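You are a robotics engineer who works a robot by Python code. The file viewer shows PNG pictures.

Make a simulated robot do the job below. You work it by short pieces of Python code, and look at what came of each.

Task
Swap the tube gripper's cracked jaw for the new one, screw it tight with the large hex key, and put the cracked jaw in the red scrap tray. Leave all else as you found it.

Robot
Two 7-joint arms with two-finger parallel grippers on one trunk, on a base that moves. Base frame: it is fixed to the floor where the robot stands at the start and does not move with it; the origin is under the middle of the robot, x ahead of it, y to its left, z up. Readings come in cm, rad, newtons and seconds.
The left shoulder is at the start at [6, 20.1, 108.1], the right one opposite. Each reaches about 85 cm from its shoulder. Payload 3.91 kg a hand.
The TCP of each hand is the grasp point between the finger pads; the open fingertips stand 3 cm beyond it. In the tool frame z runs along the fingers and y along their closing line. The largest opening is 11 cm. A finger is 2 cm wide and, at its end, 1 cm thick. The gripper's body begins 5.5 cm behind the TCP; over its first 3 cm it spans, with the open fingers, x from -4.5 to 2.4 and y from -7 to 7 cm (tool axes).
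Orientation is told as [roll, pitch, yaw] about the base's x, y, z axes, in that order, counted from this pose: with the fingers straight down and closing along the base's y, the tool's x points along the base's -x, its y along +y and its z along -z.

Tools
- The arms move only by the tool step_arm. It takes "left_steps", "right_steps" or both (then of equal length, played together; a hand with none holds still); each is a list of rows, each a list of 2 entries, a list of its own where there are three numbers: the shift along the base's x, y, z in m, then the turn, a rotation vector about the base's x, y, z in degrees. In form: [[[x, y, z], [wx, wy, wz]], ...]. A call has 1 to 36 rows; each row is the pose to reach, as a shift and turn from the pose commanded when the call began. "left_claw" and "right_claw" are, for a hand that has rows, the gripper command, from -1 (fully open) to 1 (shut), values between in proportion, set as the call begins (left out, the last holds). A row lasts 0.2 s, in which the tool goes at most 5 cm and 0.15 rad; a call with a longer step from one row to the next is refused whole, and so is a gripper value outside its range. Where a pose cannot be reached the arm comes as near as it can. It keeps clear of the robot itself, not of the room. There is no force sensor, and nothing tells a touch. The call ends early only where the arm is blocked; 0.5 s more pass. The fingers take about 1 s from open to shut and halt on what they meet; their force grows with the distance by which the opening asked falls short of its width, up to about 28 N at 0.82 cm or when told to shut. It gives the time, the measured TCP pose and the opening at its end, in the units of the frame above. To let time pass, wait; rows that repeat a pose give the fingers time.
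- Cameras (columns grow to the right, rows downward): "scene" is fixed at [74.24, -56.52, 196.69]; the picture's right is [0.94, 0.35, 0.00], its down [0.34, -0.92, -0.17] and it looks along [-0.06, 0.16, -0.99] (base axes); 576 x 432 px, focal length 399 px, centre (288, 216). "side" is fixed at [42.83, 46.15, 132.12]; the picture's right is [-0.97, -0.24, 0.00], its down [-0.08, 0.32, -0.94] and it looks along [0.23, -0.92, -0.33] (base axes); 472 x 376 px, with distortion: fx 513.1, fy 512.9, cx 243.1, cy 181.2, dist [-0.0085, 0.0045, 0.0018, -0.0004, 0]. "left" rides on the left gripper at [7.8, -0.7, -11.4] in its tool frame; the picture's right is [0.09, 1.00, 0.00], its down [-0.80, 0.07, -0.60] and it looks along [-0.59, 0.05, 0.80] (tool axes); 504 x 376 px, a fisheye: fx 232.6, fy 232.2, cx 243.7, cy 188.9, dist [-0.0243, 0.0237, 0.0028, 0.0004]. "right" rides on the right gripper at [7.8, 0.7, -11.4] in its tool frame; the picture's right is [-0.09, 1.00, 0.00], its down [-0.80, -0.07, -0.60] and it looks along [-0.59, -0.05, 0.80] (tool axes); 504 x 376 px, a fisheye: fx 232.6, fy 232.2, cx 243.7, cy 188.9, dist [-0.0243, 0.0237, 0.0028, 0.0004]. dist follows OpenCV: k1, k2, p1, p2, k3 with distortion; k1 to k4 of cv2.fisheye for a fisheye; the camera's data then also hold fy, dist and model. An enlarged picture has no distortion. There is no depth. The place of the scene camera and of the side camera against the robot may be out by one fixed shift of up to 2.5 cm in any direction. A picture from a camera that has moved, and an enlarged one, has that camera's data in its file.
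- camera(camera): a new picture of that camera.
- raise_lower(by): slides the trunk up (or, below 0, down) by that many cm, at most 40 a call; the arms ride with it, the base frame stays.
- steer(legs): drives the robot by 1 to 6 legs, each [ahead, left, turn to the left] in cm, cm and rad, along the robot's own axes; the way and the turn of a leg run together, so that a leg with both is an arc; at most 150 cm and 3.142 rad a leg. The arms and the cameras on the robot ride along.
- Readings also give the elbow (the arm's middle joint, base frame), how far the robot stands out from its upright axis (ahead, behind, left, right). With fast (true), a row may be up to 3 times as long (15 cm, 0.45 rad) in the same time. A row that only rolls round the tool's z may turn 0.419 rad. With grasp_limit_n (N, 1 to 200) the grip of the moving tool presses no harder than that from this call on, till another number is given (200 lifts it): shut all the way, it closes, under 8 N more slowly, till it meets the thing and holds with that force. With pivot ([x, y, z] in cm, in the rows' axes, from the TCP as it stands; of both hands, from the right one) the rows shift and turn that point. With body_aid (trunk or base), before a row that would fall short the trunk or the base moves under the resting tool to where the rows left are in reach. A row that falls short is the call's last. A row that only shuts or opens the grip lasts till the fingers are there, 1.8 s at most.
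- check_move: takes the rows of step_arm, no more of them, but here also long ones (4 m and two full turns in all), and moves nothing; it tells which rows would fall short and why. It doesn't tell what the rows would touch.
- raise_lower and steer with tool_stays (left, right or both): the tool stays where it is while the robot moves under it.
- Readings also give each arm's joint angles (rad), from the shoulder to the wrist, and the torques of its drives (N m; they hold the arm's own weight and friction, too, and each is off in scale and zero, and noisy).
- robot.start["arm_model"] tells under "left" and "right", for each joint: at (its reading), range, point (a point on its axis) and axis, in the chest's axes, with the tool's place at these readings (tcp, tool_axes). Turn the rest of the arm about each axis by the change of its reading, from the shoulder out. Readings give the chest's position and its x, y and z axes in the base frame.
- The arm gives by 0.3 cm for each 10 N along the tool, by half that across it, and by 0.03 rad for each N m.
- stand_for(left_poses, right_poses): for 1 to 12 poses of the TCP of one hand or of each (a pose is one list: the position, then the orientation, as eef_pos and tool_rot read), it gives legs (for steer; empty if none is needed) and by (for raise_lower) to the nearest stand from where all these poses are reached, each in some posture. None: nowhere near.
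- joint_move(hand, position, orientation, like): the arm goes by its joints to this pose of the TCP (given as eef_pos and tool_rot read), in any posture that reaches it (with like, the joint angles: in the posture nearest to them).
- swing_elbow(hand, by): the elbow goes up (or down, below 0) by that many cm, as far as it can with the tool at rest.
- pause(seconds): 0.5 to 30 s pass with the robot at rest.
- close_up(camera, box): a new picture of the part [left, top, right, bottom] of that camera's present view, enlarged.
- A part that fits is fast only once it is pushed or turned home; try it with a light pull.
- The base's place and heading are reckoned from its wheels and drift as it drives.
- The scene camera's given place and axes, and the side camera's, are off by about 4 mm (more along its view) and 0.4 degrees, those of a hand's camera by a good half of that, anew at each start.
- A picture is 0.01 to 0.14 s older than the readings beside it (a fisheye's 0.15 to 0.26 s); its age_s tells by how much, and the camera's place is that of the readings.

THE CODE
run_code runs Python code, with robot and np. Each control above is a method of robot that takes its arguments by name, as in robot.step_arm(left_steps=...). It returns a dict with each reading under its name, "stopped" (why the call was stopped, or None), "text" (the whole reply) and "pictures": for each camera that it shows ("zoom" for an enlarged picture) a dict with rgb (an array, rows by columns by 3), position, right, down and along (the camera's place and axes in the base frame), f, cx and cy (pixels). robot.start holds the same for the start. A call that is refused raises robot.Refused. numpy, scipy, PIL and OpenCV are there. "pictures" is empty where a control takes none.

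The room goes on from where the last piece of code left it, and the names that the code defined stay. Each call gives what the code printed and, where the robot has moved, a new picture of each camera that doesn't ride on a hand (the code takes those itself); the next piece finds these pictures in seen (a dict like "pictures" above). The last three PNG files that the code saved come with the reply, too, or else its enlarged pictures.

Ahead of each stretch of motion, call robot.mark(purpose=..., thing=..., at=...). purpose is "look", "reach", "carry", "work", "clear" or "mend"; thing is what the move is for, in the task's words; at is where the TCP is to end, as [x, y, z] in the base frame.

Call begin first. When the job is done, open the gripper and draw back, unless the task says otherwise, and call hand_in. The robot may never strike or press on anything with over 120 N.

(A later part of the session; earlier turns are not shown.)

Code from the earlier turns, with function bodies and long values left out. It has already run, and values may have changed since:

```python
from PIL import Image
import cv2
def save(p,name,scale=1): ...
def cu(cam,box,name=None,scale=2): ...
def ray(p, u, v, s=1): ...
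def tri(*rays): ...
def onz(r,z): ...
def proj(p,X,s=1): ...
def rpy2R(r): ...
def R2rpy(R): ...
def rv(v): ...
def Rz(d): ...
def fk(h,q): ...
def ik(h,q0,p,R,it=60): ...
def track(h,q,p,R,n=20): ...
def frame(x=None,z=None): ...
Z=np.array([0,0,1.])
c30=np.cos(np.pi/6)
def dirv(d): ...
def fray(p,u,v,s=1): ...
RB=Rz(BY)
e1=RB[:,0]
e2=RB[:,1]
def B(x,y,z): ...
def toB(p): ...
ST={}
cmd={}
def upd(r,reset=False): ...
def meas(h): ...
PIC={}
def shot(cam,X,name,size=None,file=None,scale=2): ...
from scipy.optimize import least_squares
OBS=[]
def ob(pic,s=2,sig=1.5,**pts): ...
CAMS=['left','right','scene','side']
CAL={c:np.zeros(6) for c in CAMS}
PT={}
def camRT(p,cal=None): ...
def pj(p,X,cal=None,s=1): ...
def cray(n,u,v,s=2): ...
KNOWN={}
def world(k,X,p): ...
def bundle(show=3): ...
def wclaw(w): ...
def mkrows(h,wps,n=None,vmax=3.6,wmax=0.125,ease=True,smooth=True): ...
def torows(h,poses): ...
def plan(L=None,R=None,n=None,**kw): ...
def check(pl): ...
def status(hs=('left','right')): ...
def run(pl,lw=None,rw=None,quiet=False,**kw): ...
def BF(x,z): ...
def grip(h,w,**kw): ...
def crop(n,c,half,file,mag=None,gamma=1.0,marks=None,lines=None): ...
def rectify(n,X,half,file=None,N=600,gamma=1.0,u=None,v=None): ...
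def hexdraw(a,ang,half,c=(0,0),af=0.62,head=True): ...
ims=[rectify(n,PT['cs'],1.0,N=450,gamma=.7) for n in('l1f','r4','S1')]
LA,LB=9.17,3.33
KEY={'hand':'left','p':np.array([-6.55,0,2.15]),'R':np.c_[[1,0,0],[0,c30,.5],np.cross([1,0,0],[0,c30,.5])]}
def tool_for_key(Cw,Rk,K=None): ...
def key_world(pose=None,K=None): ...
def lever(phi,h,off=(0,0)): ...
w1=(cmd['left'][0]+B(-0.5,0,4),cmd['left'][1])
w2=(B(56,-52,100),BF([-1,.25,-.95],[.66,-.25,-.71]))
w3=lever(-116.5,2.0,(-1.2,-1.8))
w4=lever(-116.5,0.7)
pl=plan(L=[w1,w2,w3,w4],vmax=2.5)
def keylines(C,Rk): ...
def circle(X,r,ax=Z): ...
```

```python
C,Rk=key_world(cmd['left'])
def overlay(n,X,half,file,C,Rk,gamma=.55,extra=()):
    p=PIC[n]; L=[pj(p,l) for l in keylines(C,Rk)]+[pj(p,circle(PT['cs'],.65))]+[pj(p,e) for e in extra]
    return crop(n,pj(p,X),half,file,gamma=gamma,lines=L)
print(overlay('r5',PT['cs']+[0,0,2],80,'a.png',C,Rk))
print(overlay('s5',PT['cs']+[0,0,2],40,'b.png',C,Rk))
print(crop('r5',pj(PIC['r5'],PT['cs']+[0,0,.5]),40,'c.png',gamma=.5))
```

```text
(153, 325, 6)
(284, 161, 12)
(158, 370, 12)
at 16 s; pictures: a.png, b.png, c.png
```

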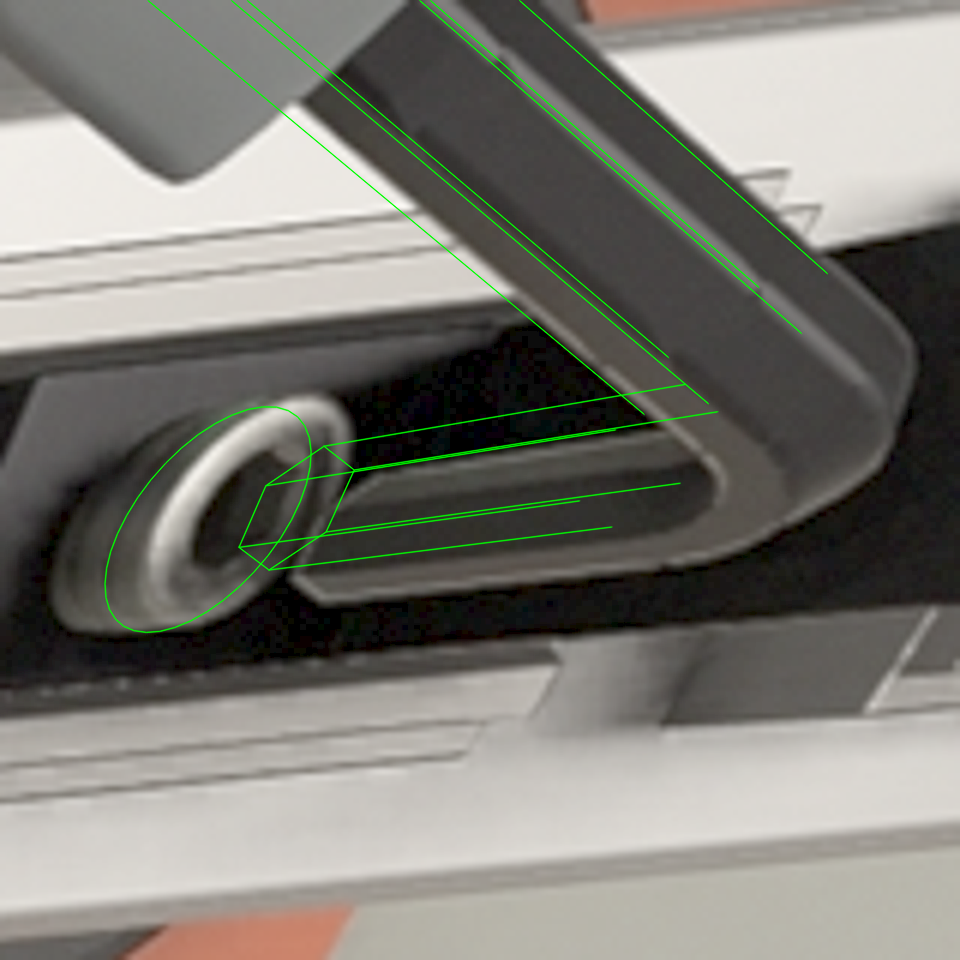

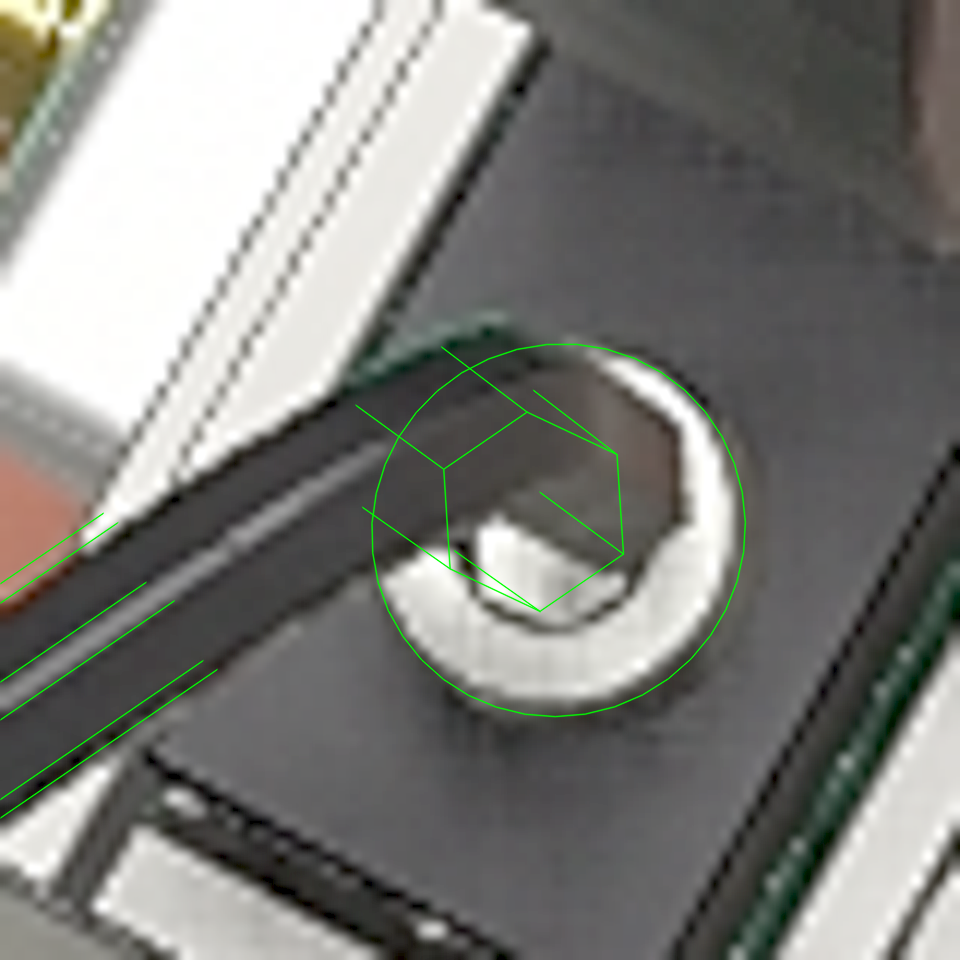

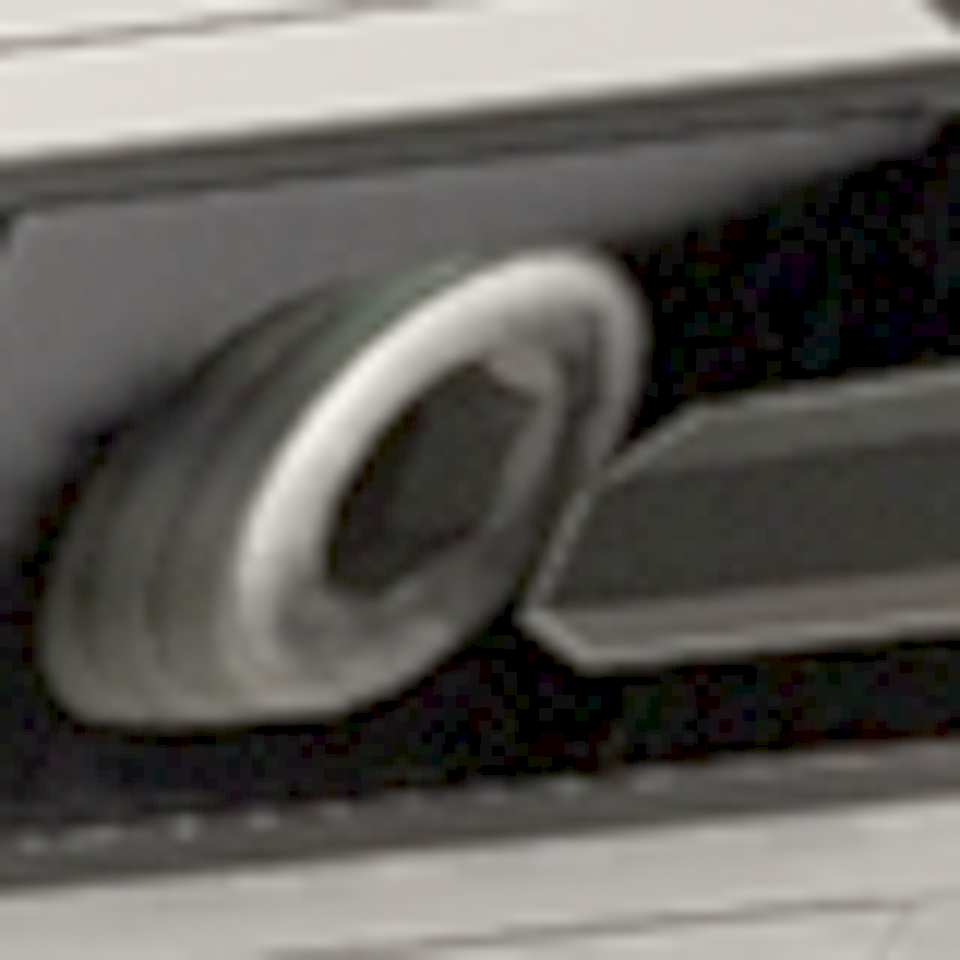

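```python
from scipy import ndimage as ndi
DP={}  # per-pose corrections of the hand readings
def pid(p,h): return (h,)+tuple(np.round(p['poseL' if h=='left' else 'poseR'][0],2))
def camRT(p,cal=None,dp=None):
    if cal is None and 'fix' in p: return p['fix']
    c=p['cam']; cal=(CAL if cal is None else cal)[c]
    if 'Rc' not in p:
        U,_,Vt=np.linalg.svd(np.c_[p['right'],p['down'],p['along']]); p['Rc']=U@Vt
    Rc=p['Rc']; t=np.array(p['position'])
    if c in('left','right'):
        t=t+Rc@cal[:3]; Rc=Rc@rv(cal[3:])
        d=(DP if dp is None else dp).get(pid(p,c))
        if d is not None:
            o=p['poseL' if c=='left' else 'poseR'][0]; Q=rv(d[3:]); t=o+d[:3]+Q@(t-o); Rc=Q@Rc
        return Rc,t
    return Rc@rv(cal[3:]),t+cal[:3]
def bundle(show=3):
    names=sorted({o[1] for o in OBS})
    names=[k for k in names if sum(o[1]==k for o in OBS)>1 or k in KNOWN]
    for k in names:
        if k not in PT:
            PT[k]=np.array(KNOWN[k][0],float) if k in KNOWN else tri(*[cray(o[0],*o[2],1) for o in OBS if o[1]==k])[0]
    obs=[o for o in OBS if o[1] in names]; idx={k:i for i,k in enumerate(names)}
    pics=sorted({o[0] for o in obs})
    ids=sorted({pid(PIC[n],PIC[n]['cam']) for n in pics if PIC[n]['cam'] in('left','right')}|{pid(PIC[o[0]],'left' if o[1][0]=='L' else 'right') for o in obs if o[1][:2] in('L_','R_')})
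    n0=24+6*len(ids)
    def res(x):
        cal={c:x[6*i:6*i+6] for i,c in enumerate(CAMS)}; dp={k:x[24+6*i:30+6*i] for i,k in enumerate(ids)}; P=x[n0:].reshape(-1,3); out=[]
        rt={n:camRT(PIC[n],cal,dp) for n in pics}
        for n,k,uv,sg in obs:
            p=PIC[n]; Rc,t=rt[n]; X=P[idx[k]]
            if k[:2] in('L_','R_'):
                h='left' if k[0]=='L' else 'right'; o,Rt=p['pose'+k[0]]; d=dp[pid(p,h)]; Y=Rt@X; X=o+d[:3]+Y+np.cross(d[3:],Y)
            v=(X-t)@Rc
            sg2=np.hypot(sg,0.015*p['f']/v[2])
            out.append((np.array([p['cx']+p['f']*v[0]/v[2],p['cy']+p['f']*v[1]/v[2]])-uv)/sg2)
        for c in('left','right'): out+= [cal[c][:3]/0.18,cal[c][3:]/0.003]
        out+=[cal['scene'][:3]/2,cal['scene'][3:]/0.007,cal['side'][3:]/0.007,(cal['scene'][:3]-cal['side'][:3])/0.5]
        for k in ids: out+=[dp[k][:3]/0.06,dp[k][3:]/0.0022]
        for k in names:
            if k in KNOWN: out.append((P[idx[k]]-KNOWN[k][0])/np.array(KNOWN[k][1]))
        # the bench is level
        zs=np.array([P[idx[k]][2] for k in('pA','pB','pC','pD')]); out.append((zs-zs.mean())/0.02)
        return np.concatenate(out)
    x0=np.concatenate([CAL[c] for c in CAMS]+[DP.get(k,np.zeros(6)) for k in ids]+[PT[k] for k in names])
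    s=least_squares(res,x0,loss='soft_l1',f_scale=2,x_scale='jac',max_nfev=15)
    for i,c in enumerate(CAMS): CAL[c]=s.x[6*i:6*i+6]; print(c,CAL[c][:3],np.degrees(CAL[c][3:]))
    for i,k in enumerate(ids): DP[k]=s.x[24+6*i:30+6*i]
    for k in names: PT[k]=s.x[n0:].reshape(-1,3)[idx[k]]
    rr=np.linalg.norm(res(s.x)[:2*len(obs)].reshape(-1,2),axis=1); print('rms',np.sqrt((rr**2).mean()))
    for i in np.argsort(-rr)[:show]: print('  worst',obs[i][:2],round(rr[i],1))
ob('r5',pA=(176,590),pB=(626,535),plA=(145,540),plB=(688,470))
ob('r5',s=1,sig=.4,cs=(158+443/12,370+483/12))
ob('s5',pA=(486,321),pD=(962,581),plA=(421,343),cji=(703,135),cjI=(787,181),cjo=(669,191),cjO=(754,237))
ob('s5',s=1,sig=.3,cs=(284+551/12,161+530/12))
import time; t0=time.time(); bundle(); print(time.time()-t0)
for k in ['cs','gs','mark','pA','pB','pC','pD','cji','cjO']: print(k,toB(PT[k]))
for k,v in DP.items(): print(k,v[:3],np.degrees(v[3:]))
```

```text
left [-0.46  0.02  0.09] [-0.03 -0.06  0.03]
right [-0.06  0.01  0.17] [-0.2   0.04 -0.12]
scene [1.14 1.32 0.32] [-0.48  0.14 -0.29]
side [1.36 1.16 0.08] [ 0.16 -0.34  0.16]
rms 0.7436640091276694
  worst ('l1', 'cji') 2.2
  worst ('l1k', 'h4') 1.9
  worst ('l1f', 'L_a') 1.8
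2.6455533504486084
cs [ 66.62 -42.15  97.15]
gs [ 66.57 -29.32  97.15]
mark [ 57.65 -57.13  87.43]
pA [ 60.34 -42.09  86.39]
pB [ 60.31 -29.47  86.38]
pC [ 72.93 -29.4   86.39]
pD [ 72.96 -42.03  86.38]
cji [ 65.61 -37.15 103.44]
cjO [ 67.53 -38.47 103.49]
('left', np.float64(46.69), np.float64(-61.77), np.float64(92.09)) [-0.11  0.02  0.04] [0.   0.05 0.06]
('left', np.float64(57.23), np.float64(-40.62), np.float64(116.68)) [ 0.09 -0.01 -0.03] [ 0.07 -0.05 -0.1 ]
('right', np.float64(38.45), np.float64(-66.93), np.float64(120.95)) [ 0.01 -0.03 -0.  ] [-0.09 -0.01  0.02]
('right', np.float64(65.72), np.float64(-71.74), np.float64(107.0)) [ 0.01 -0.05 -0.06] [ 0.01 -0.05  0.01]
('right', np.float64(65.81), np.float64(-71.98), np.float64(106.88)) [-0.01  0.08  0.05] [ 0.03 -0.03  0.03]
at 16 s; pictures: none, as the robot has not moved
```

```python
def gray(n,gam=.6):
    return (PIC[n]['rgb'].astype(float).mean(2)/255)**gam
def edge(n,p0,p1,s=2,rng=3,step=2.0,sign=0):
    """sub-pixel edge points along a rough segment (picture px / s)"""
    g=gray(n,1.0 if PIC[n]['cam']=='x' else .8); p0=np.array(p0,float)/s; p1=np.array(p1,float)/s
    L=np.linalg.norm(p1-p0); d=(p1-p0)/L; nn=np.array([-d[1],d[0]]); out=[]; ts=np.arange(-rng,rng+.01,.1)
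    for u in np.arange(0,L+1e-6,step):
        c=p0+d*u; pr=0
        for k in(-1,0,1):
            q=c+d*k+ts[:,None]*nn-.5; pr=pr+ndi.map_coordinates(g,[q[:,1],q[:,0]],order=1)
        gr=ndi.gaussian_filter1d(pr,6,order=1,mode='nearest'); gr=np.abs(gr) if sign==0 else gr*sign
        out.append(c+nn*ts[np.argmax(gr)])
    out=np.array(out); u=(out-p0)@d; w=(out-p0)@nn
    cf=np.polyfit(u,w,1); m=np.abs(w-np.polyval(cf,u))<max(.4,np.percentile(np.abs(w-np.polyval(cf,u)),70)); cf=np.polyfit(u[m],w[m],1)
    return [p0+nn*cf[1],p1+nn*np.polyval(cf,L)]
def keypts(C,Rk,la=None,lb=None):
    a,b,n=Rk.T; rr=0.3/c30; t=np.radians(60*np.arange(6))[:,None]
    return C+(lb or LB)*b+rr*(np.cos(t)*a+np.sin(t)*n), C+(la or LA)*a+rr*(np.cos(t)*b+np.sin(t)*n)
def fitkey(C0,Rk0,corners,sil,offs={},prior=(.5,.05),dims=.05,verbose=True):
    """corners: (pic,'S'/'L',index or None,uv); sil: (pic,'S'/'L',uv) on the outline"""
    def model(x): return C0+x[:3],rv(x[3:6])@Rk0,LA+x[6],LB+x[7]
    def res(x):
        C,Rk,la,lb=model(x); S,L=keypts(C,Rk,la,lb); out=[]
        for n,w,i,uv in corners:
            Q=S if w=='S' else L
            q=pj(PIC[n],Q.mean(0) if i=='c' else Q[i])+offs.get(n,0); out.append((q-uv)/.5)
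        for n,w,uv in sil:
            Q=S if w=='S' else L; ax=Rk[:,1] if w=='S' else Rk[:,0]
            A=pj(PIC[n],Q)+offs.get(n,0); Bq=pj(PIC[n],Q-2*ax)+offs.get(n,0); d=Bq-A; d/=np.linalg.norm(d,axis=1)[:,None]
            sd=d[:,0]*(uv-A)[:,1]-d[:,1]*(uv-A)[:,0]
            out.append([(sd.min() if sd.mean()>0 else sd.max())/.4])
        out+=[x[:3]/prior[0],x[3:6]/prior[1],x[6:]/dims]
        return np.concatenate(out)
    s=least_squares(res,np.zeros(8),loss='soft_l1',f_scale=1.5)
    cov=np.linalg.inv(s.jac.T@s.jac); sd=np.sqrt(np.diag(cov))
    if verbose: print('res',s.fun[:-8].round(1)); print('dC',toB(s.x[:3]),'drot deg',toB(np.degrees(s.x[3:6])),'dims',LA+s.x[6],LB+s.x[7],'sd',sd[:3],np.degrees(sd[3:6]))
    return model(s.x)
def near(n,w,uv,C,Rk,shift=(0,0)):
    S,L=keypts(C,Rk); q=pj(PIC[n],S if w=='S' else L)+shift; return int(np.argmin(np.linalg.norm(q-uv,axis=1)))
def cpx(c,u,v): return np.array([c[0]+u/c[2],c[1]+v/c[2]])
C,Rk=key_world(cmd['left'])
for n in('r5','s5'):
    S,L=keypts(C,Rk); print(n,pj(PIC[n],S),pj(PIC[n],L),sep='\n')
print([cpx((158,370,12),*q) for q in [(700,408),(597,480),(522,615),(588,667)]])
print([cpx((284,161,12),*q) for q in [(683,428),(689,524),(607,577)]])
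print(crop('r5',(135,260),40,'a.png',gamma=.45)); print(crop('s5',(140,318),25,'b.png',gamma=.5))
```

```text
r5
[[201.79 405.47]
 [197.17 415.88]
 [202.17 419.72]
 [211.83 413.32]
 [216.67 402.84]
 [211.63 398.83]]
[[114.5  248.46]
 [110.07 260.04]
 [118.86 254.41]
 [132.86 236.23]
 [137.61 223.91]
 [128.03 230.54]]
s5
[[321.8  209.53]
 [329.29 213.07]
 [336.25 208.29]
 [335.71 199.98]
 [328.22 196.45]
 [321.26 201.22]]
[[127.69 329.21]
 [130.88 335.25]
 [129.06 334.91]
 [124.02 328.48]
 [120.83 322.42]
 [122.68 322.8 ]]
[array([216.33, 404.  ]), array([207.75, 410.  ]), array([201.5 , 421.25]), array([207.  , 425.58])]
[array([340.92, 196.67]), array([341.42, 204.67]), array([334.58, 209.08])]
(95, 220, 12)
(115, 293, 19)
at 16 s; pictures: a.png, b.png
```

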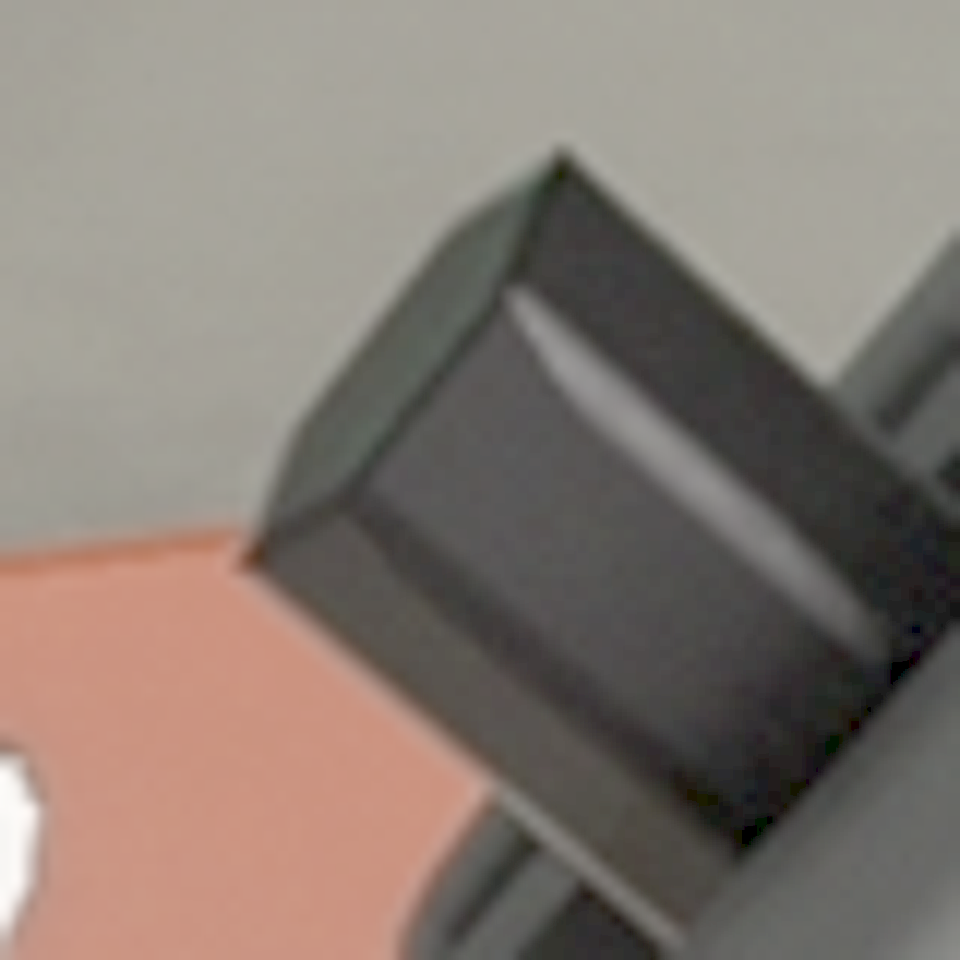

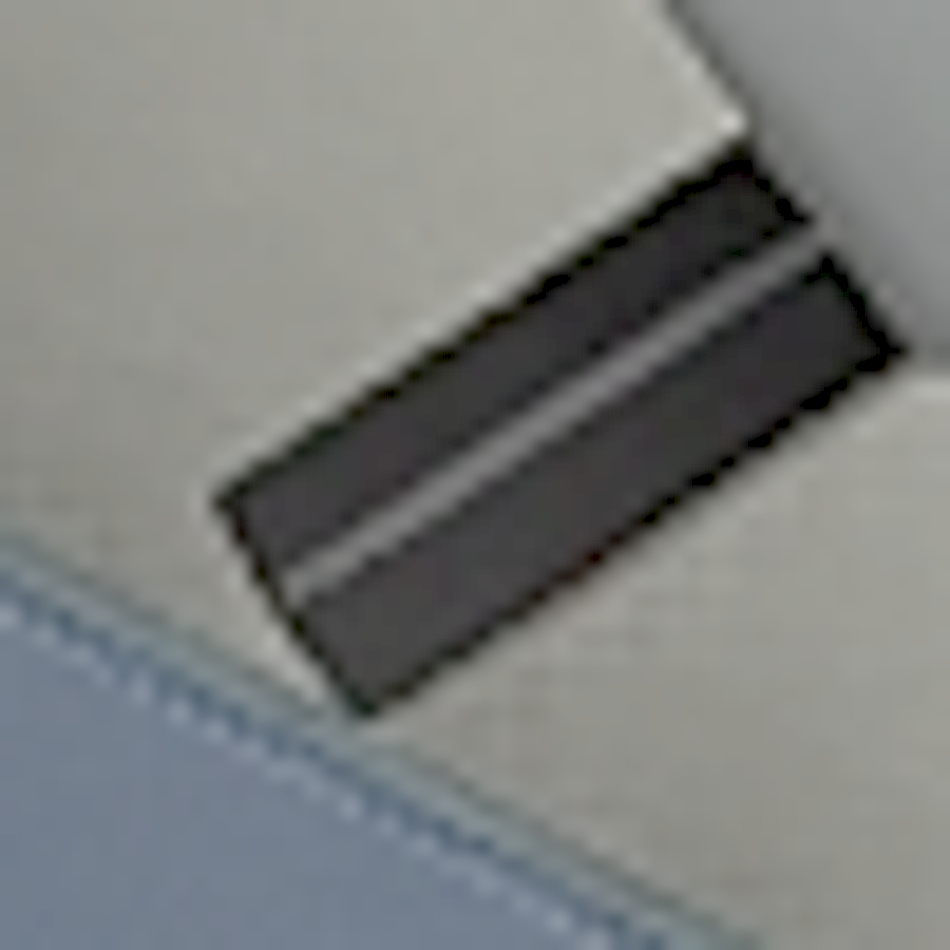

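```python
cr=(158,370,12); cs_=(284,161,12); ca=(95,220,12); cb=(115,293,19)
corners=[('r5','S',5,cpx(cr,700,408)),('r5','S',0,cpx(cr,597,480)),('r5','S',1,cpx(cr,522,615)),('r5','S',2,cpx(cr,588,667)),
 ('s5','S',3,cpx(cs_,683,428)),('s5','S',2,cpx(cs_,689,524)),
 ('r5','L',4,cpx(ca,562,145)),('r5','L',1,cpx(ca,235,568)),('r5','L',3,cpx(ca,505,290)),('r5','L',2,cpx(ca,350,495)),
 ('s5','L',4,cpx(cb,205,500)),('s5','L',1,cpx(cb,365,728))]
sil=[]
for n,w,p0,p1 in [('r5','L',(412,690),(470,740)),('r5','L',(505,662),(560,712)),('r5','S',(450,811),(510,801)),('r5','S',(425,850),(515,841)),
                  ('s5','L',(420,528),(560,429)),('s5','L',(440,548),(560,463))]:
    for q in edge(n,p0,p1,rng=2.5): sil.append((n,w,q))
offs={'r5':cpx(cr,443,483)-pj(PIC['r5'],PT['cs']),'s5':cpx(cs_,551,530)-pj(PIC['s5'],PT['cs'])}; print(offs)
C1,Rk1,la,lb=fitkey(C,Rk,corners,sil,offs)
tip=C1+lb*Rk1[:,1]; print('tip - socket',toB(tip-PT['cs']),'b',toB(Rk1[:,1]),'phi',np.degrees(np.arctan2(*toB(Rk1[:,0])[1::-1])))
```

```text
{'r5': array([0.52, 0.26]), 's5': array([-0.22,  0.27])}
res [ 0.4  0.9 -2.   1.9  1.2  0.   0.  -1.   3.8  0.2  3.8  0.8  0.2 -0.8 -0.2 -0.7  0.4 -0.9 -1.6  0.4  2.3 -1.   5.4  0.8 -0.2 -0.3  1.   0.5  4.1
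  0.2  1.6  2.7 -0.8 -1.1 -2.9 -3. ]
dC [ 0.18  0.28 -0.08] drot deg [-0.19 -0.38 -0.19] dims 9.226702893912384 3.2021970122087504 sd [0.01 0.03 0.04] [0.49 0.27 0.18]
tip - socket [0.25 0.24 0.68] b [ 0.01 -0.   -1.  ] phi -116.69393129171749
at 16 s; pictures: none, as the robot has not moved
```

```python
C1,Rk1,la,lb=fitkey(C,Rk,corners,sil,offs,dims=.2)
tip=C1+lb*Rk1[:,1]; print('tip - socket',toB(tip-PT['cs']),'b',toB(Rk1[:,1]))
def keylines(C,Rk,la=None,lb=None):
    la=la or LA; lb=lb or LB
    S,L=keypts(C,Rk,la,lb); out=[np.vstack([S,S[:1]]),np.vstack([L,L[:1]])]
    for i in range(6): out+=[np.array([S[i],S[i]-(lb-1)*Rk[:,1]]),np.array([L[i],L[i]-(la-1)*Rk[:,0]])]
    return out
def overlay(n,X,half,file,C,Rk,la=None,lb=None,gamma=.55,off=0,extra=()):
    p=PIC[n]; L=[pj(p,l)+off for l in keylines(C,Rk,la,lb)]+[pj(p,e)+off for e in extra]
    return crop(n,pj(p,X),half,file,gamma=gamma,lines=L)
overlay('r5',PT['cs']+[0,0,2],70,'a.png',C1,Rk1,la,lb,off=offs['r5'],extra=[circle(PT['cs'],.62)])
overlay('s5',PT['cs']+[0,0,2],40,'b.png',C1,Rk1,la,lb,off=offs['s5'],extra=[circle(PT['cs'],.62)])
overlay('s5',C1+la*Rk1[:,0],30,'c.png',C1,Rk1,la,lb,off=offs['s5'])
```

```text
res [ 0.4  1.1 -1.8  2.1  1.6  0.2  0.4 -0.9  3.9  0.2  3.9  0.8  0.1 -0.9 -0.2 -0.6  0.7 -1.2 -1.3  0.3  2.1 -0.6  5.2  1.4 -0.3 -0.5  0.7  0.2  4.
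  0.5  1.4  3.2 -0.5 -0.3 -2.7 -2.4]
dC [ 0.17  0.31 -0.14] drot deg [-0.8  -0.67  0.02] dims 9.258081342586996 3.142995952141382 sd [0.01 0.03 0.04] [0.48 0.26 0.18]
tip - socket [0.25 0.24 0.68] b [ 0.01 -0.01 -1.  ]
at 16 s; pictures: a.png, b.png, c.png
```

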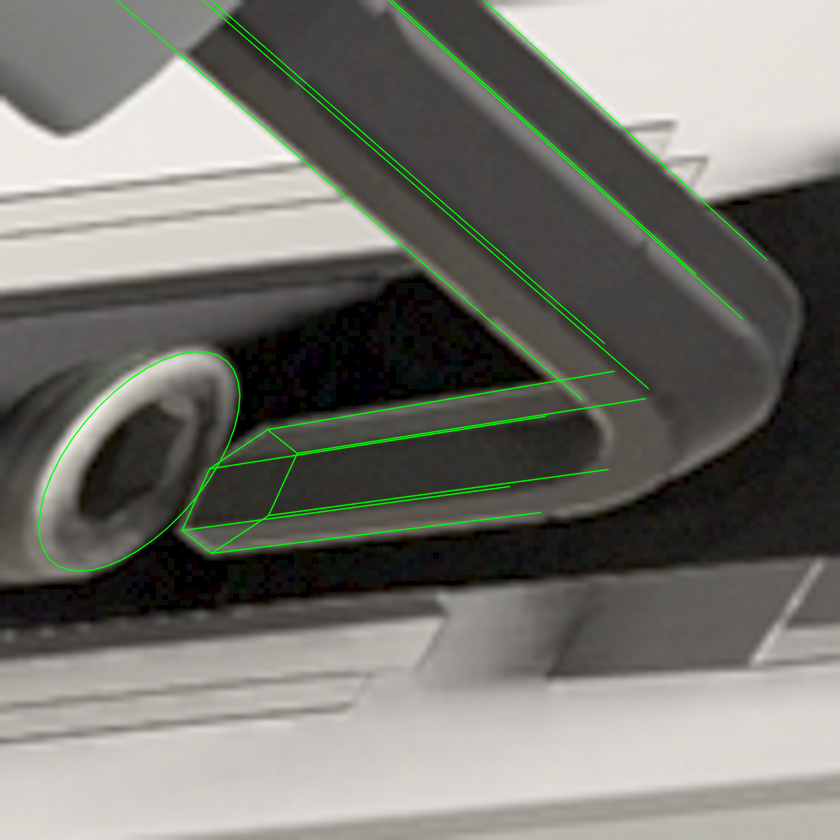

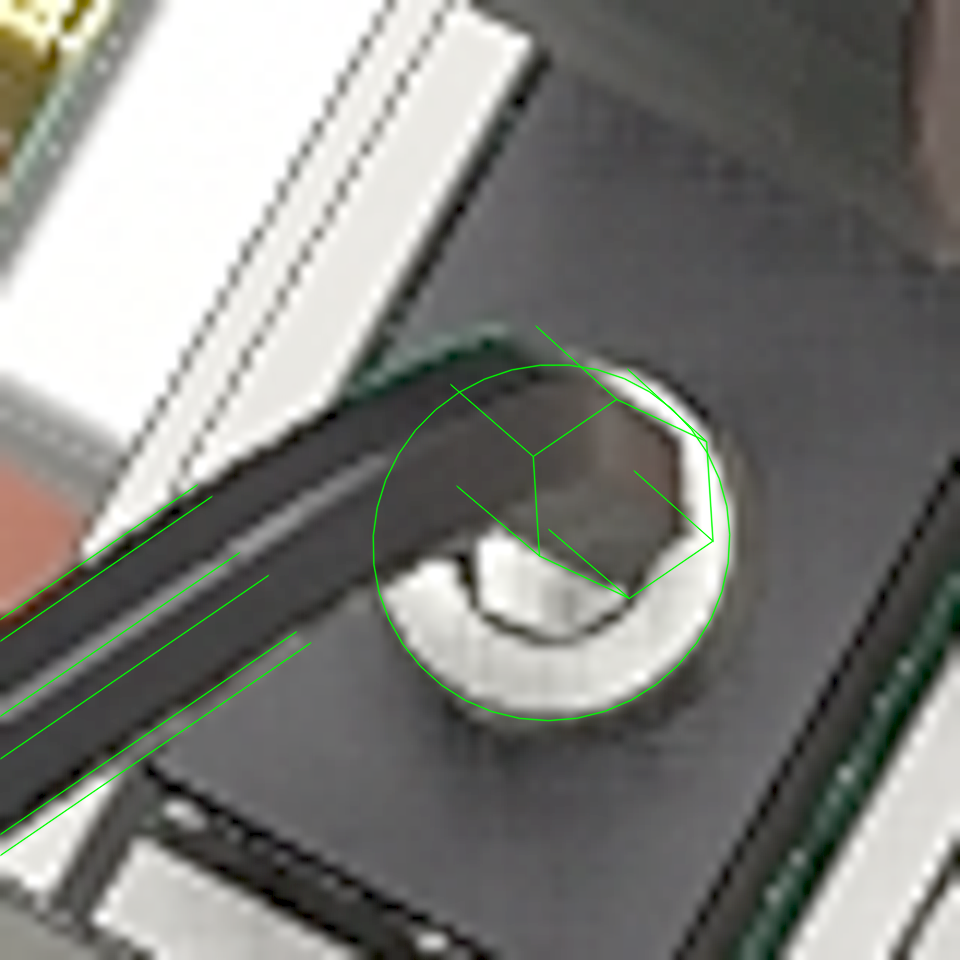

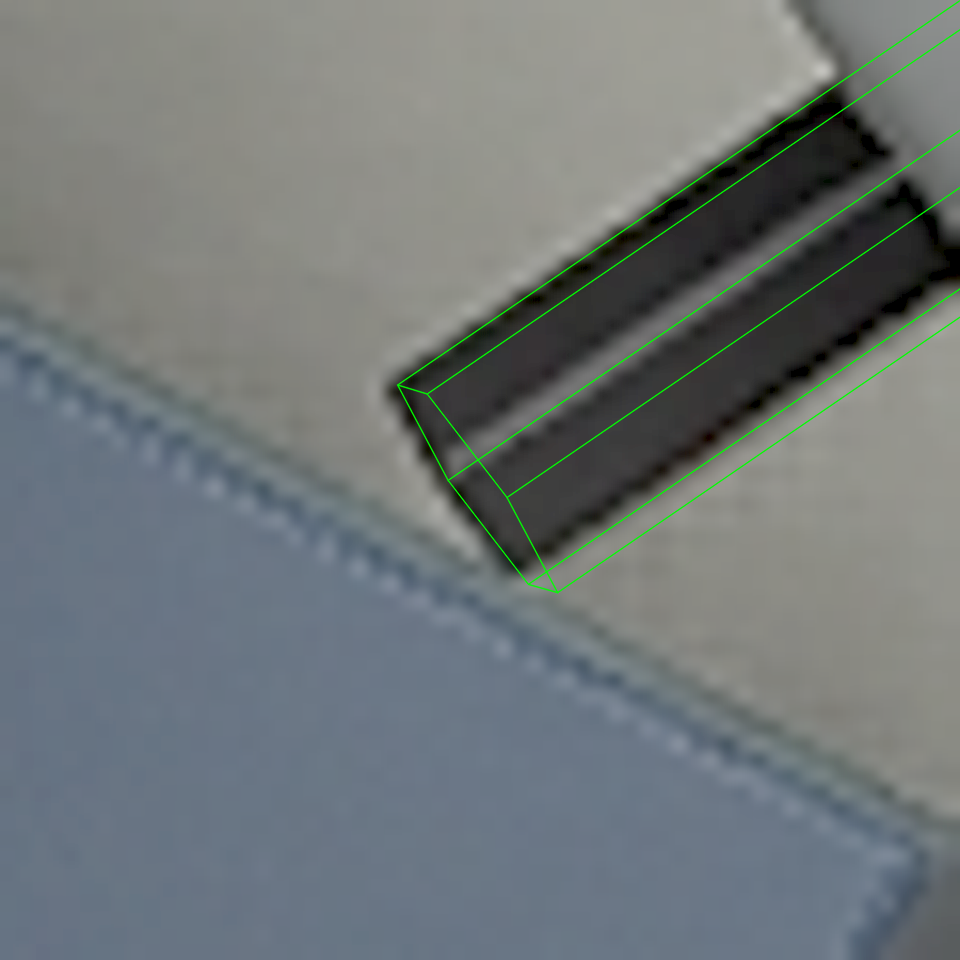

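```python
def swing(pose,deg,n,c=None,dz=0):
    c=PT['cs'] if c is None else c; out=[]
    for t in np.linspace(0,1,n+1)[1:]:
        Q=Rz(deg*t); out.append((c+Q@(pose[0]-c)+Z*dz*t,Q@pose[1]))
    return out
p_in=(cmd['left'][0]+B(-.23,-.24,-1.1),cmd['left'][1])
r=check({'left':[p_in]+swing(p_in,60,12)})
q=np.array(ST['left_joint angles'])
def chestT():
    return np.array(ST['chest position']),np.array(ST['chest axes'])
cp,cA=chestT(); 
P,R_,_,_=fk('left',q); print(cp+cA.T@P, cp+cA@P, meas('left')[0])
```

```text
left hand would fall short: row 7, 8, 9, 10, 11, 12, 13 (row 7: joint 5, 7 at its end (1 is at the shoulder); short by 0.3 cm and 0.052 rad; another posture of the arm reaches the last pose; with body_aid the robot looks for a place from which the rows are in reach)
[ 54.74 -55.38 102.29] [ 60.12 -43.57 102.53] [ 55.07 -55.51 102.19]
at 16 s; pictures: scene, side
```

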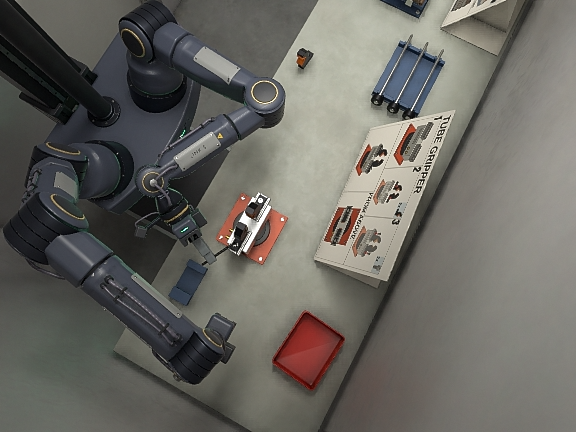

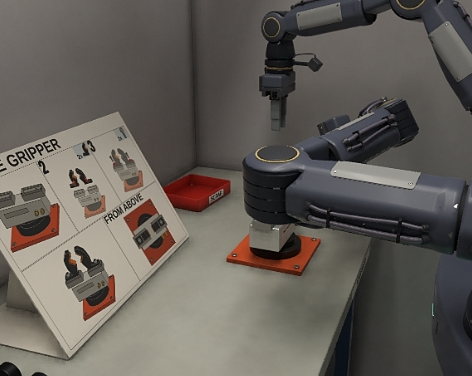

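```python
def sim(h,poses,q=None,every=1,show=True):
    cp,cA=chestT(); q=np.array(ST[h+'_joint angles']) if q is None else q
    for i,(p,R) in enumerate(poses):
        q,e=track(h,q,cA@(p-cp),cA@R,n=3)
        if show and (i%every==0 or i==len(poses)-1): print(i,q,round(e,3),'elbow',toB(cp+cA.T@fk(h,q)[2][3]))
    return q
sim('left',[p_in]+swing(p_in,30,6))
p,R=meas('left')
z=shot('left',p+R@[0,0,2.15],'l5k',130,'a.png')
print([PIC[n][k] for n in('l4k','l5k') for k in('f','cx','cy')])
```

```text
0 [-0.09  1.65  1.36  1.86 -2.62  1.58  2.98] 0.0 elbow [ 57.8  -11.01 106.83]
1 [-0.13  1.71  1.4   1.81 -2.67  1.68  2.98] 0.0 elbow [ 57.43 -13.   105.38]
2 [-0.17  1.76  1.44  1.75 -2.73  1.76  2.98] 0.0 elbow [ 56.93 -14.89 104.18]
3 [-0.22  1.81  1.48  1.68 -2.79  1.83  2.98] 0.0 elbow [ 56.33 -16.67 103.19]
4 [-0.26  1.85  1.51  1.61 -2.84  1.89  2.98] 0.005 elbow [ 55.67 -18.34 102.46]
5 [-0.3   1.86  1.53  1.53 -2.84  1.93  2.98] 0.05 elbow [ 55.19 -19.73 102.63]
6 [-0.35  1.87  1.54  1.45 -2.84  1.97  2.98] 0.093 elbow [ 54.68 -21.04 102.86]
[829.0, 263.7, 350.8, 823.0, 260.0, 368.5]
at 16 s; pictures: a.png
```

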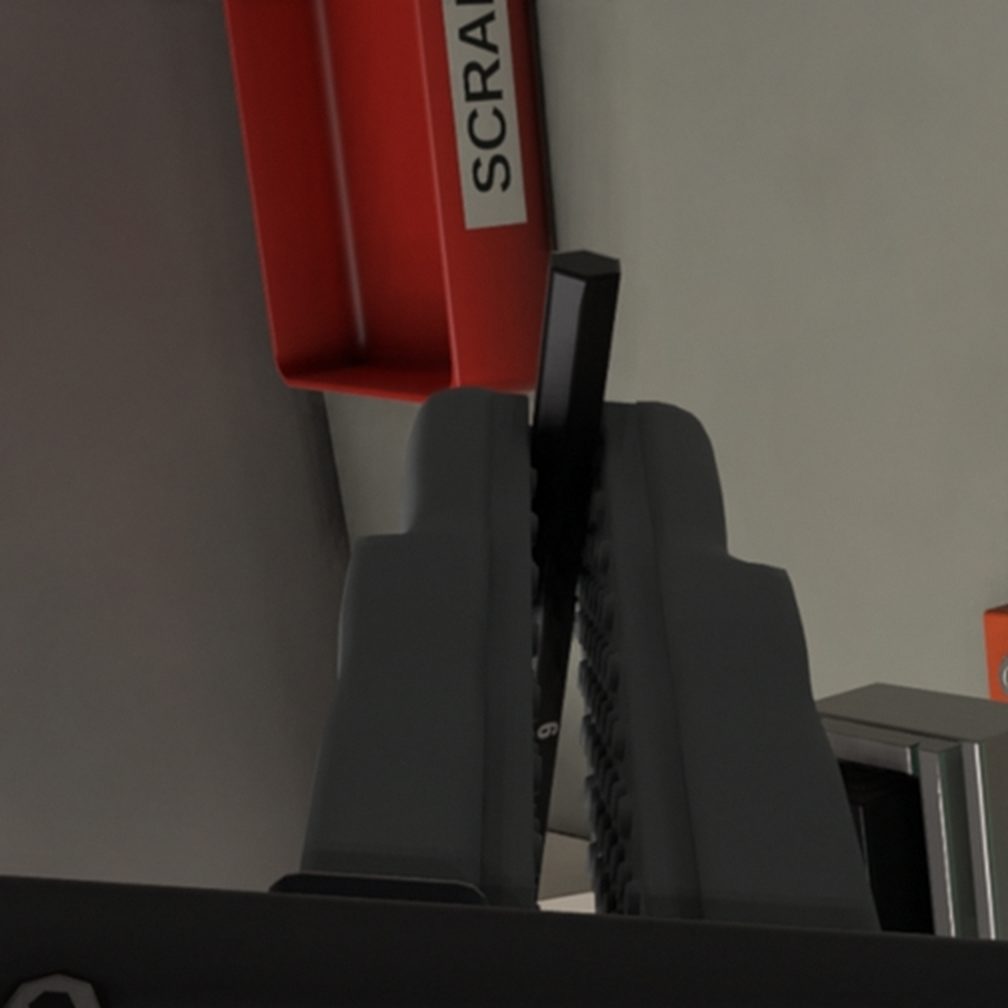

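```python
LA,LB=9.22,3.2
robot.mark(purpose='work',thing='large hex key into the screw head',at=list(p_in[0]))
r=run(plan(L=[(cmd['left'][0]+B(-.23,-.24,-.48),cmd['left'][1])],n=3))
def strip(items,file,gamma=.5):
    ims=[]
    for n,X,half in items:
        crop(n,pj(PIC[n],X),half,'/tmp/t.png',mag=max(1,int(600/(2*half))),gamma=gamma); ims.append(Image.open('/tmp/t.png').resize((600,600)).copy())
    W=Image.new('RGB',(600*len(ims),600))
    for i,m in enumerate(ims): W.paste(m,(600*i,0))
    W.save(file)
z=shot('right',PT['cs']+[0,0,1],'r6',50); z=shot('scene',PT['cs']+B(-1,-2,2),'s6',None)
print(crop('r6',pj(PIC['r6'],PT['cs']+[0,0,.5]),40,'a.png',gamma=.5))
print(crop('s6',pj(PIC['s6'],PT['cs']),30,'b.png',gamma=.6))
```

```text
left B [ 62.02 -47.37 101.71] err [0.17 0.09 0.  ] rot err deg [0.21 0.04 0.02] w 0.52
   q [-0.1   1.6   1.34  1.86 -2.57  1.57  3.01] tq [ -5.66 -14.23   5.58  -0.95  -1.02   0.1    0.09] elbow [ 57.8  -10.62 108.82]
   t 17.2 chest [ 14.41 -30.   108.33] stopped None
(163, 370, 12)
(301, 176, 16)
at 17 s; pictures: scene, side, a.png, b.png
```

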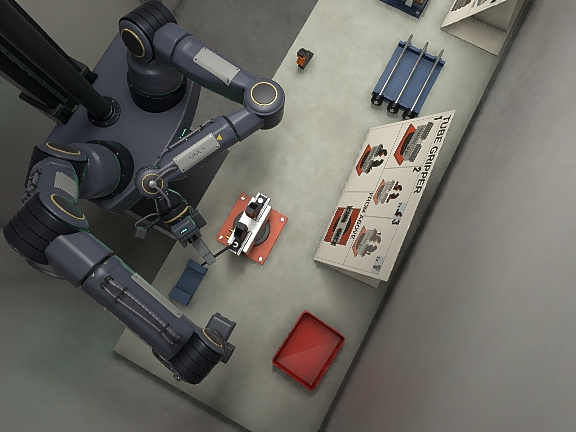

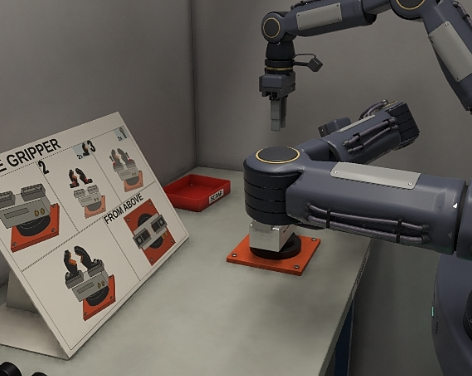

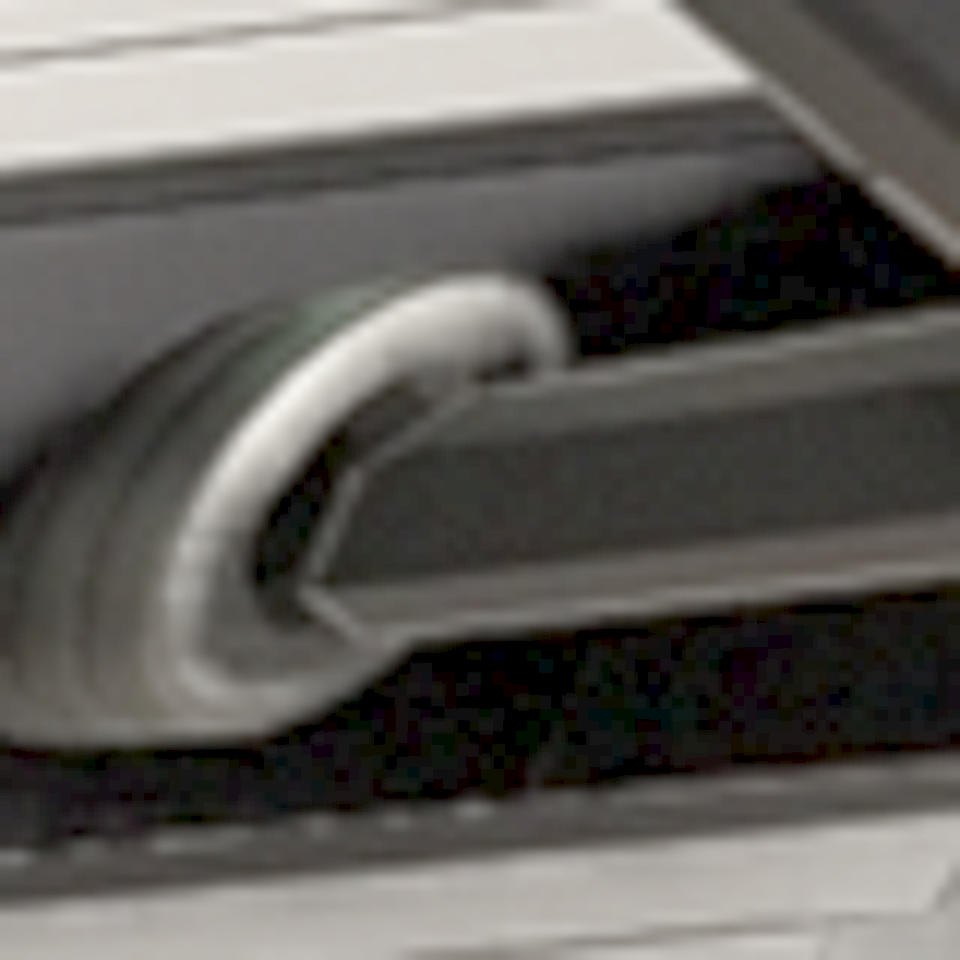

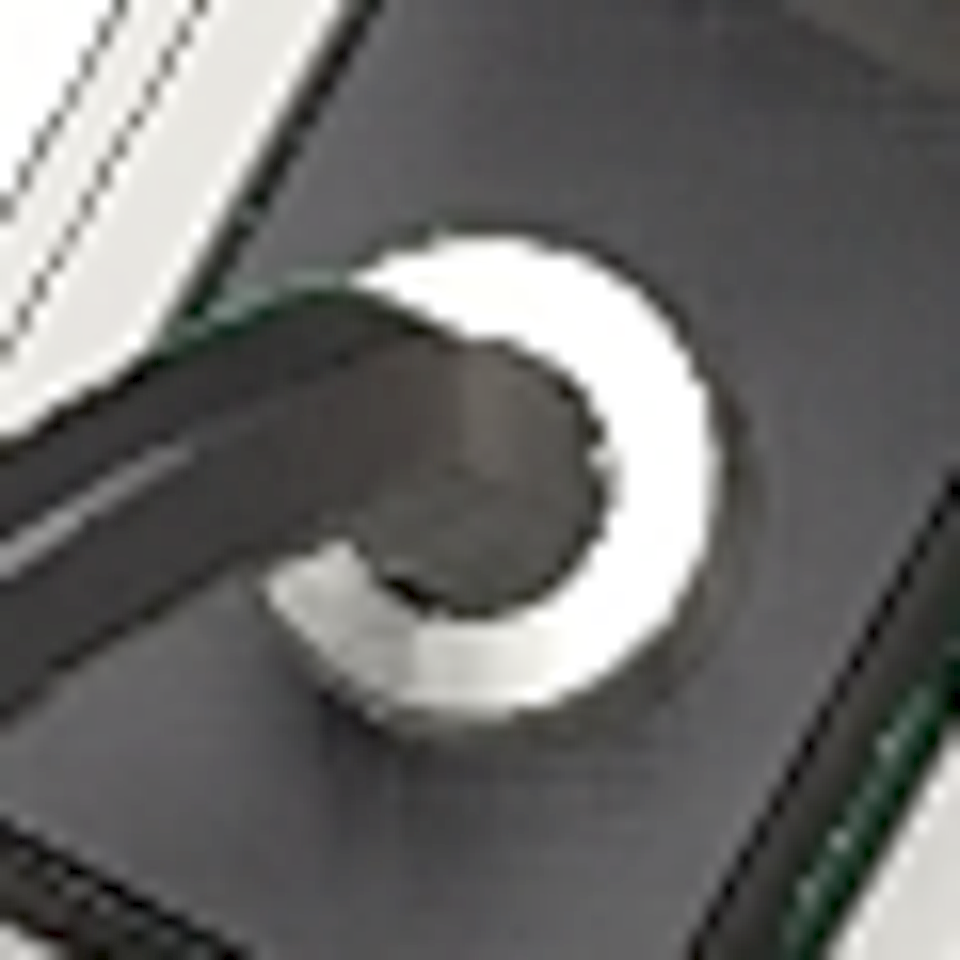

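```python
def jac(n,X):
    return np.c_[[(pj(PIC[n],X+v*.1)-pj(PIC[n],X))/.1 for v in(e1,e2,Z)]].T
Jr=jac('r6',PT['cs']); Js=jac('s6',PT['cs']); print(Jr,Js,sep='\n')
d=np.array([53,16])/12
for h in(.15,.2,.25): print(h,np.linalg.solve(Jr[:,:2],d-Jr[:,2]*h))
print('r5',np.linalg.solve(Jr[:,:2],np.array([201,54])/12-Jr[:,2]*.68))
# shift of the key between the two scene pictures
a=gray('s5').astype(np.float32); b=gray('s6').astype(np.float32)
def tmatch(a,b,c,h,rng=15):
    x,y=int(c[0]),int(c[1]); T=a[y-h:y+h,x-h:x+h]; S=b[y-h-rng:y+h+rng,x-h-rng:x+h+rng]
    m=cv2.matchTemplate(S,T,cv2.TM_CCOEFF_NORMED); _,v,_,(i,j)=cv2.minMaxLoc(m)
    dx=(m[j,i-1]-m[j,i+1])/(2*(m[j,i-1]-2*m[j,i]+m[j,i+1])) if 0<i<2*rng else 0; dy=(m[j-1,i]-m[j+1,i])/(2*(m[j-1,i]-2*m[j,i]+m[j+1,i])) if 0<j<2*rng else 0
    return np.array([i-rng+dx,j-rng+dy]),v
s0=tmatch(a,b,(243,160),14); s1=tmatch(a,b,(178,268),16); print(s0,s1)
print('moved',np.linalg.solve(jac('s6',PT['cs']+B(-3,-6,3))[:,:2],s1[0]-s0[0]+jac('s6',PT['cs']+B(-3,-6,3))[:,2]*.48))
```

```text
[[-14.07  23.    21.36]
 [ 29.28  -2.4   -3.17]]
[[ 20.81  11.92  -3.04]
 [ 11.45 -21.    -2.23]]
0.15 [0.07 0.1 ]
0.2 [0.07 0.05]
0.25 [0.07 0.  ]
r5 [0.25 0.25]
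(array([0.7 , 1.11], dtype=float32), 0.9107935428619385) (array([-3.26,  5.7 ], dtype=float32), 0.9734699130058289)
moved [-0.14 -0.25]
at 17 s; pictures: none, as the robot has not moved
```

```python
p0=cmd['left'][0]; R_=cmd['left'][1]
r=run({'left':[(p0+B(-.06,-.02,-.1),R_),(p0+B(-.06,-.02,-.25),R_),(p0+B(-.06,-.02,-.42),R_)]})
def look_lever(tag):
    shot('right',PT['cs']+[0,0,1],'r'+tag,50); shot('scene',PT['cs']+B(-1,-2,2),'s'+tag,None)
    p,R=meas('left'); shot('left',p+R@[0,0,2.15],'l'+tag+'k',130)
    print(crop('r'+tag,pj(PIC['r'+tag],PT['cs']+[0,0,1.5]),60,'a.png',gamma=.5))
look_lever('7')
def inhand(n,ref='l5k'):
    a=gray(ref).astype(np.float32); b=gray(n).astype(np.float32)
    o=np.array([PIC[n]['cx']-PIC[ref]['cx'],PIC[n]['cy']-PIC[ref]['cy']])
    s=tmatch(a,b,(273,365),8,25); print('mark shift px',s[0]-o,round(s[1],2))
inhand('l7k')
```

```text
left B [ 61.93 -47.4  101.33] err [0.15 0.07 0.04] rot err deg [ 0.26 -0.12 -0.04] w 0.52
   q [-0.1   1.6   1.33  1.86 -2.58  1.57  3.02] tq [ -4.97 -14.16   5.24  -1.37  -0.8   -0.09   0.11] elbow [ 57.61 -10.78 108.79]
   t 18.1 chest [ 14.4  -29.99 108.33] stopped None
(166, 347, 8)
mark shift px [0.05 0.43] 0.93
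at 18 s; pictures: scene, side, a.png
```

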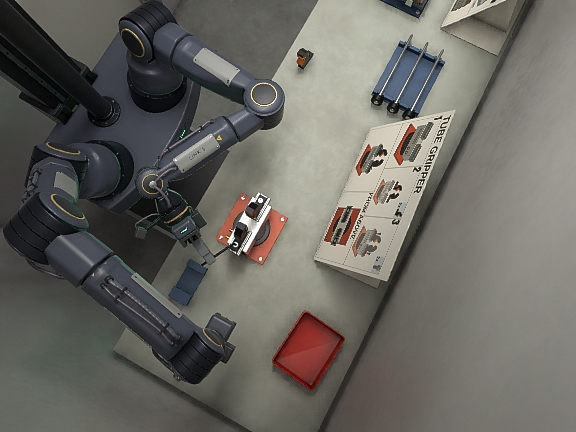

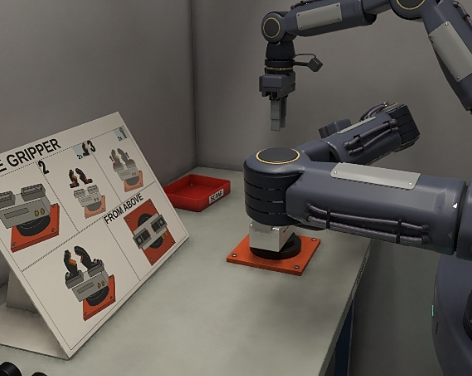

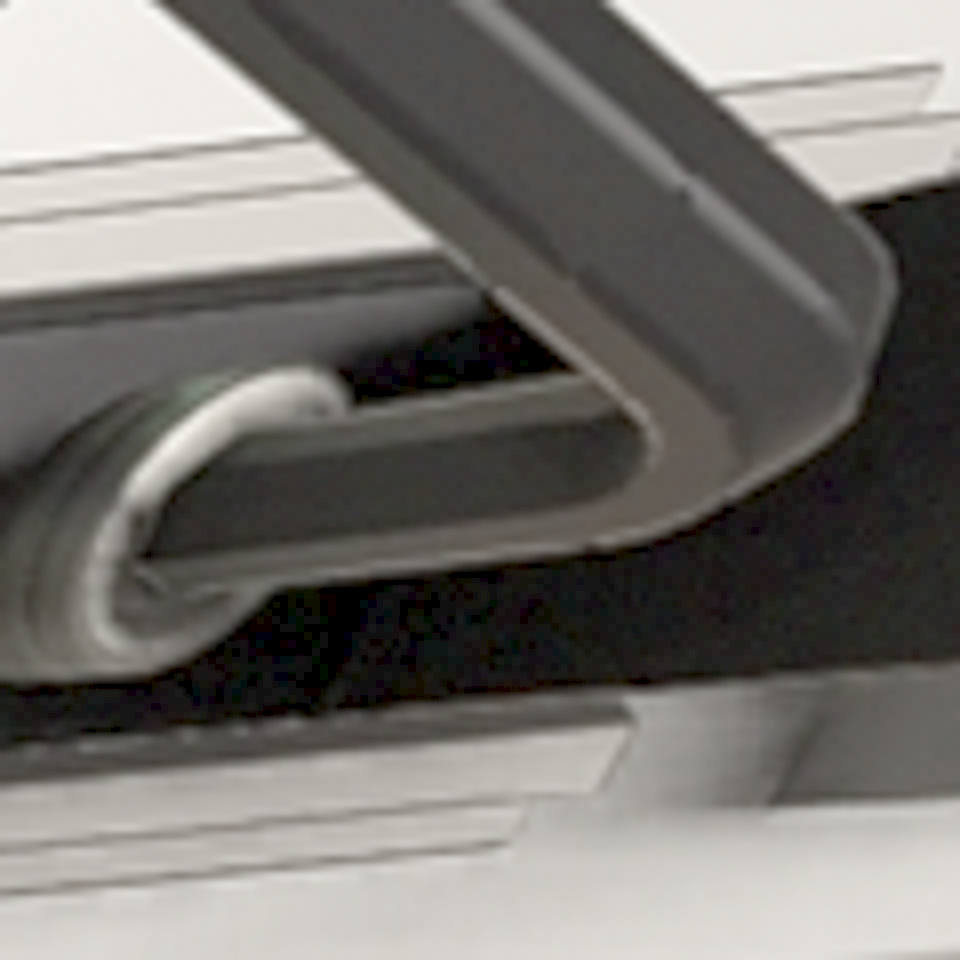

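```python
def relshift(n0,n1,c_key,c_ref,hk=14,hr=16,rng=30):
    a=gray(n0).astype(np.float32); b=gray(n1).astype(np.float32)
    s0=tmatch(a,b,c_ref,hr,rng); s1=tmatch(a,b,c_key,hk,rng); return s1[0]-s0[0],round(s0[1],2),round(s1[1],2)
for n in('r6','r7'): print(n,relshift('r5',n,(283,405),(140,395),hk=18,hr=22,rng=45))
Jb=jac('r5',PT['cs']+[0,0,3.4]); print(Jb, Jb@[-.23,-.24,-.48], Jb@[-.29,-.26,-.9])
print(crop('r7',pj(PIC['r7'],PT['cs']),25,'a.png',gamma=.45))
print(crop('s7',pj(PIC['s7'],PT['cs']),30,'b.png',gamma=.6))
```

```text
r6 (array([-16.75,  -3.5 ], dtype=float32), 0.99, 0.97)
r7 (array([-24.71,  -5.36], dtype=float32), 0.99, 0.95)
[[-21.17  28.18  31.5 ]
 [ 36.07  -2.95  -4.7 ]] [-17.01  -5.33] [-29.54  -5.47]
(167, 387, 19)
(301, 176, 16)
at 18 s; pictures: a.png, b.png
```

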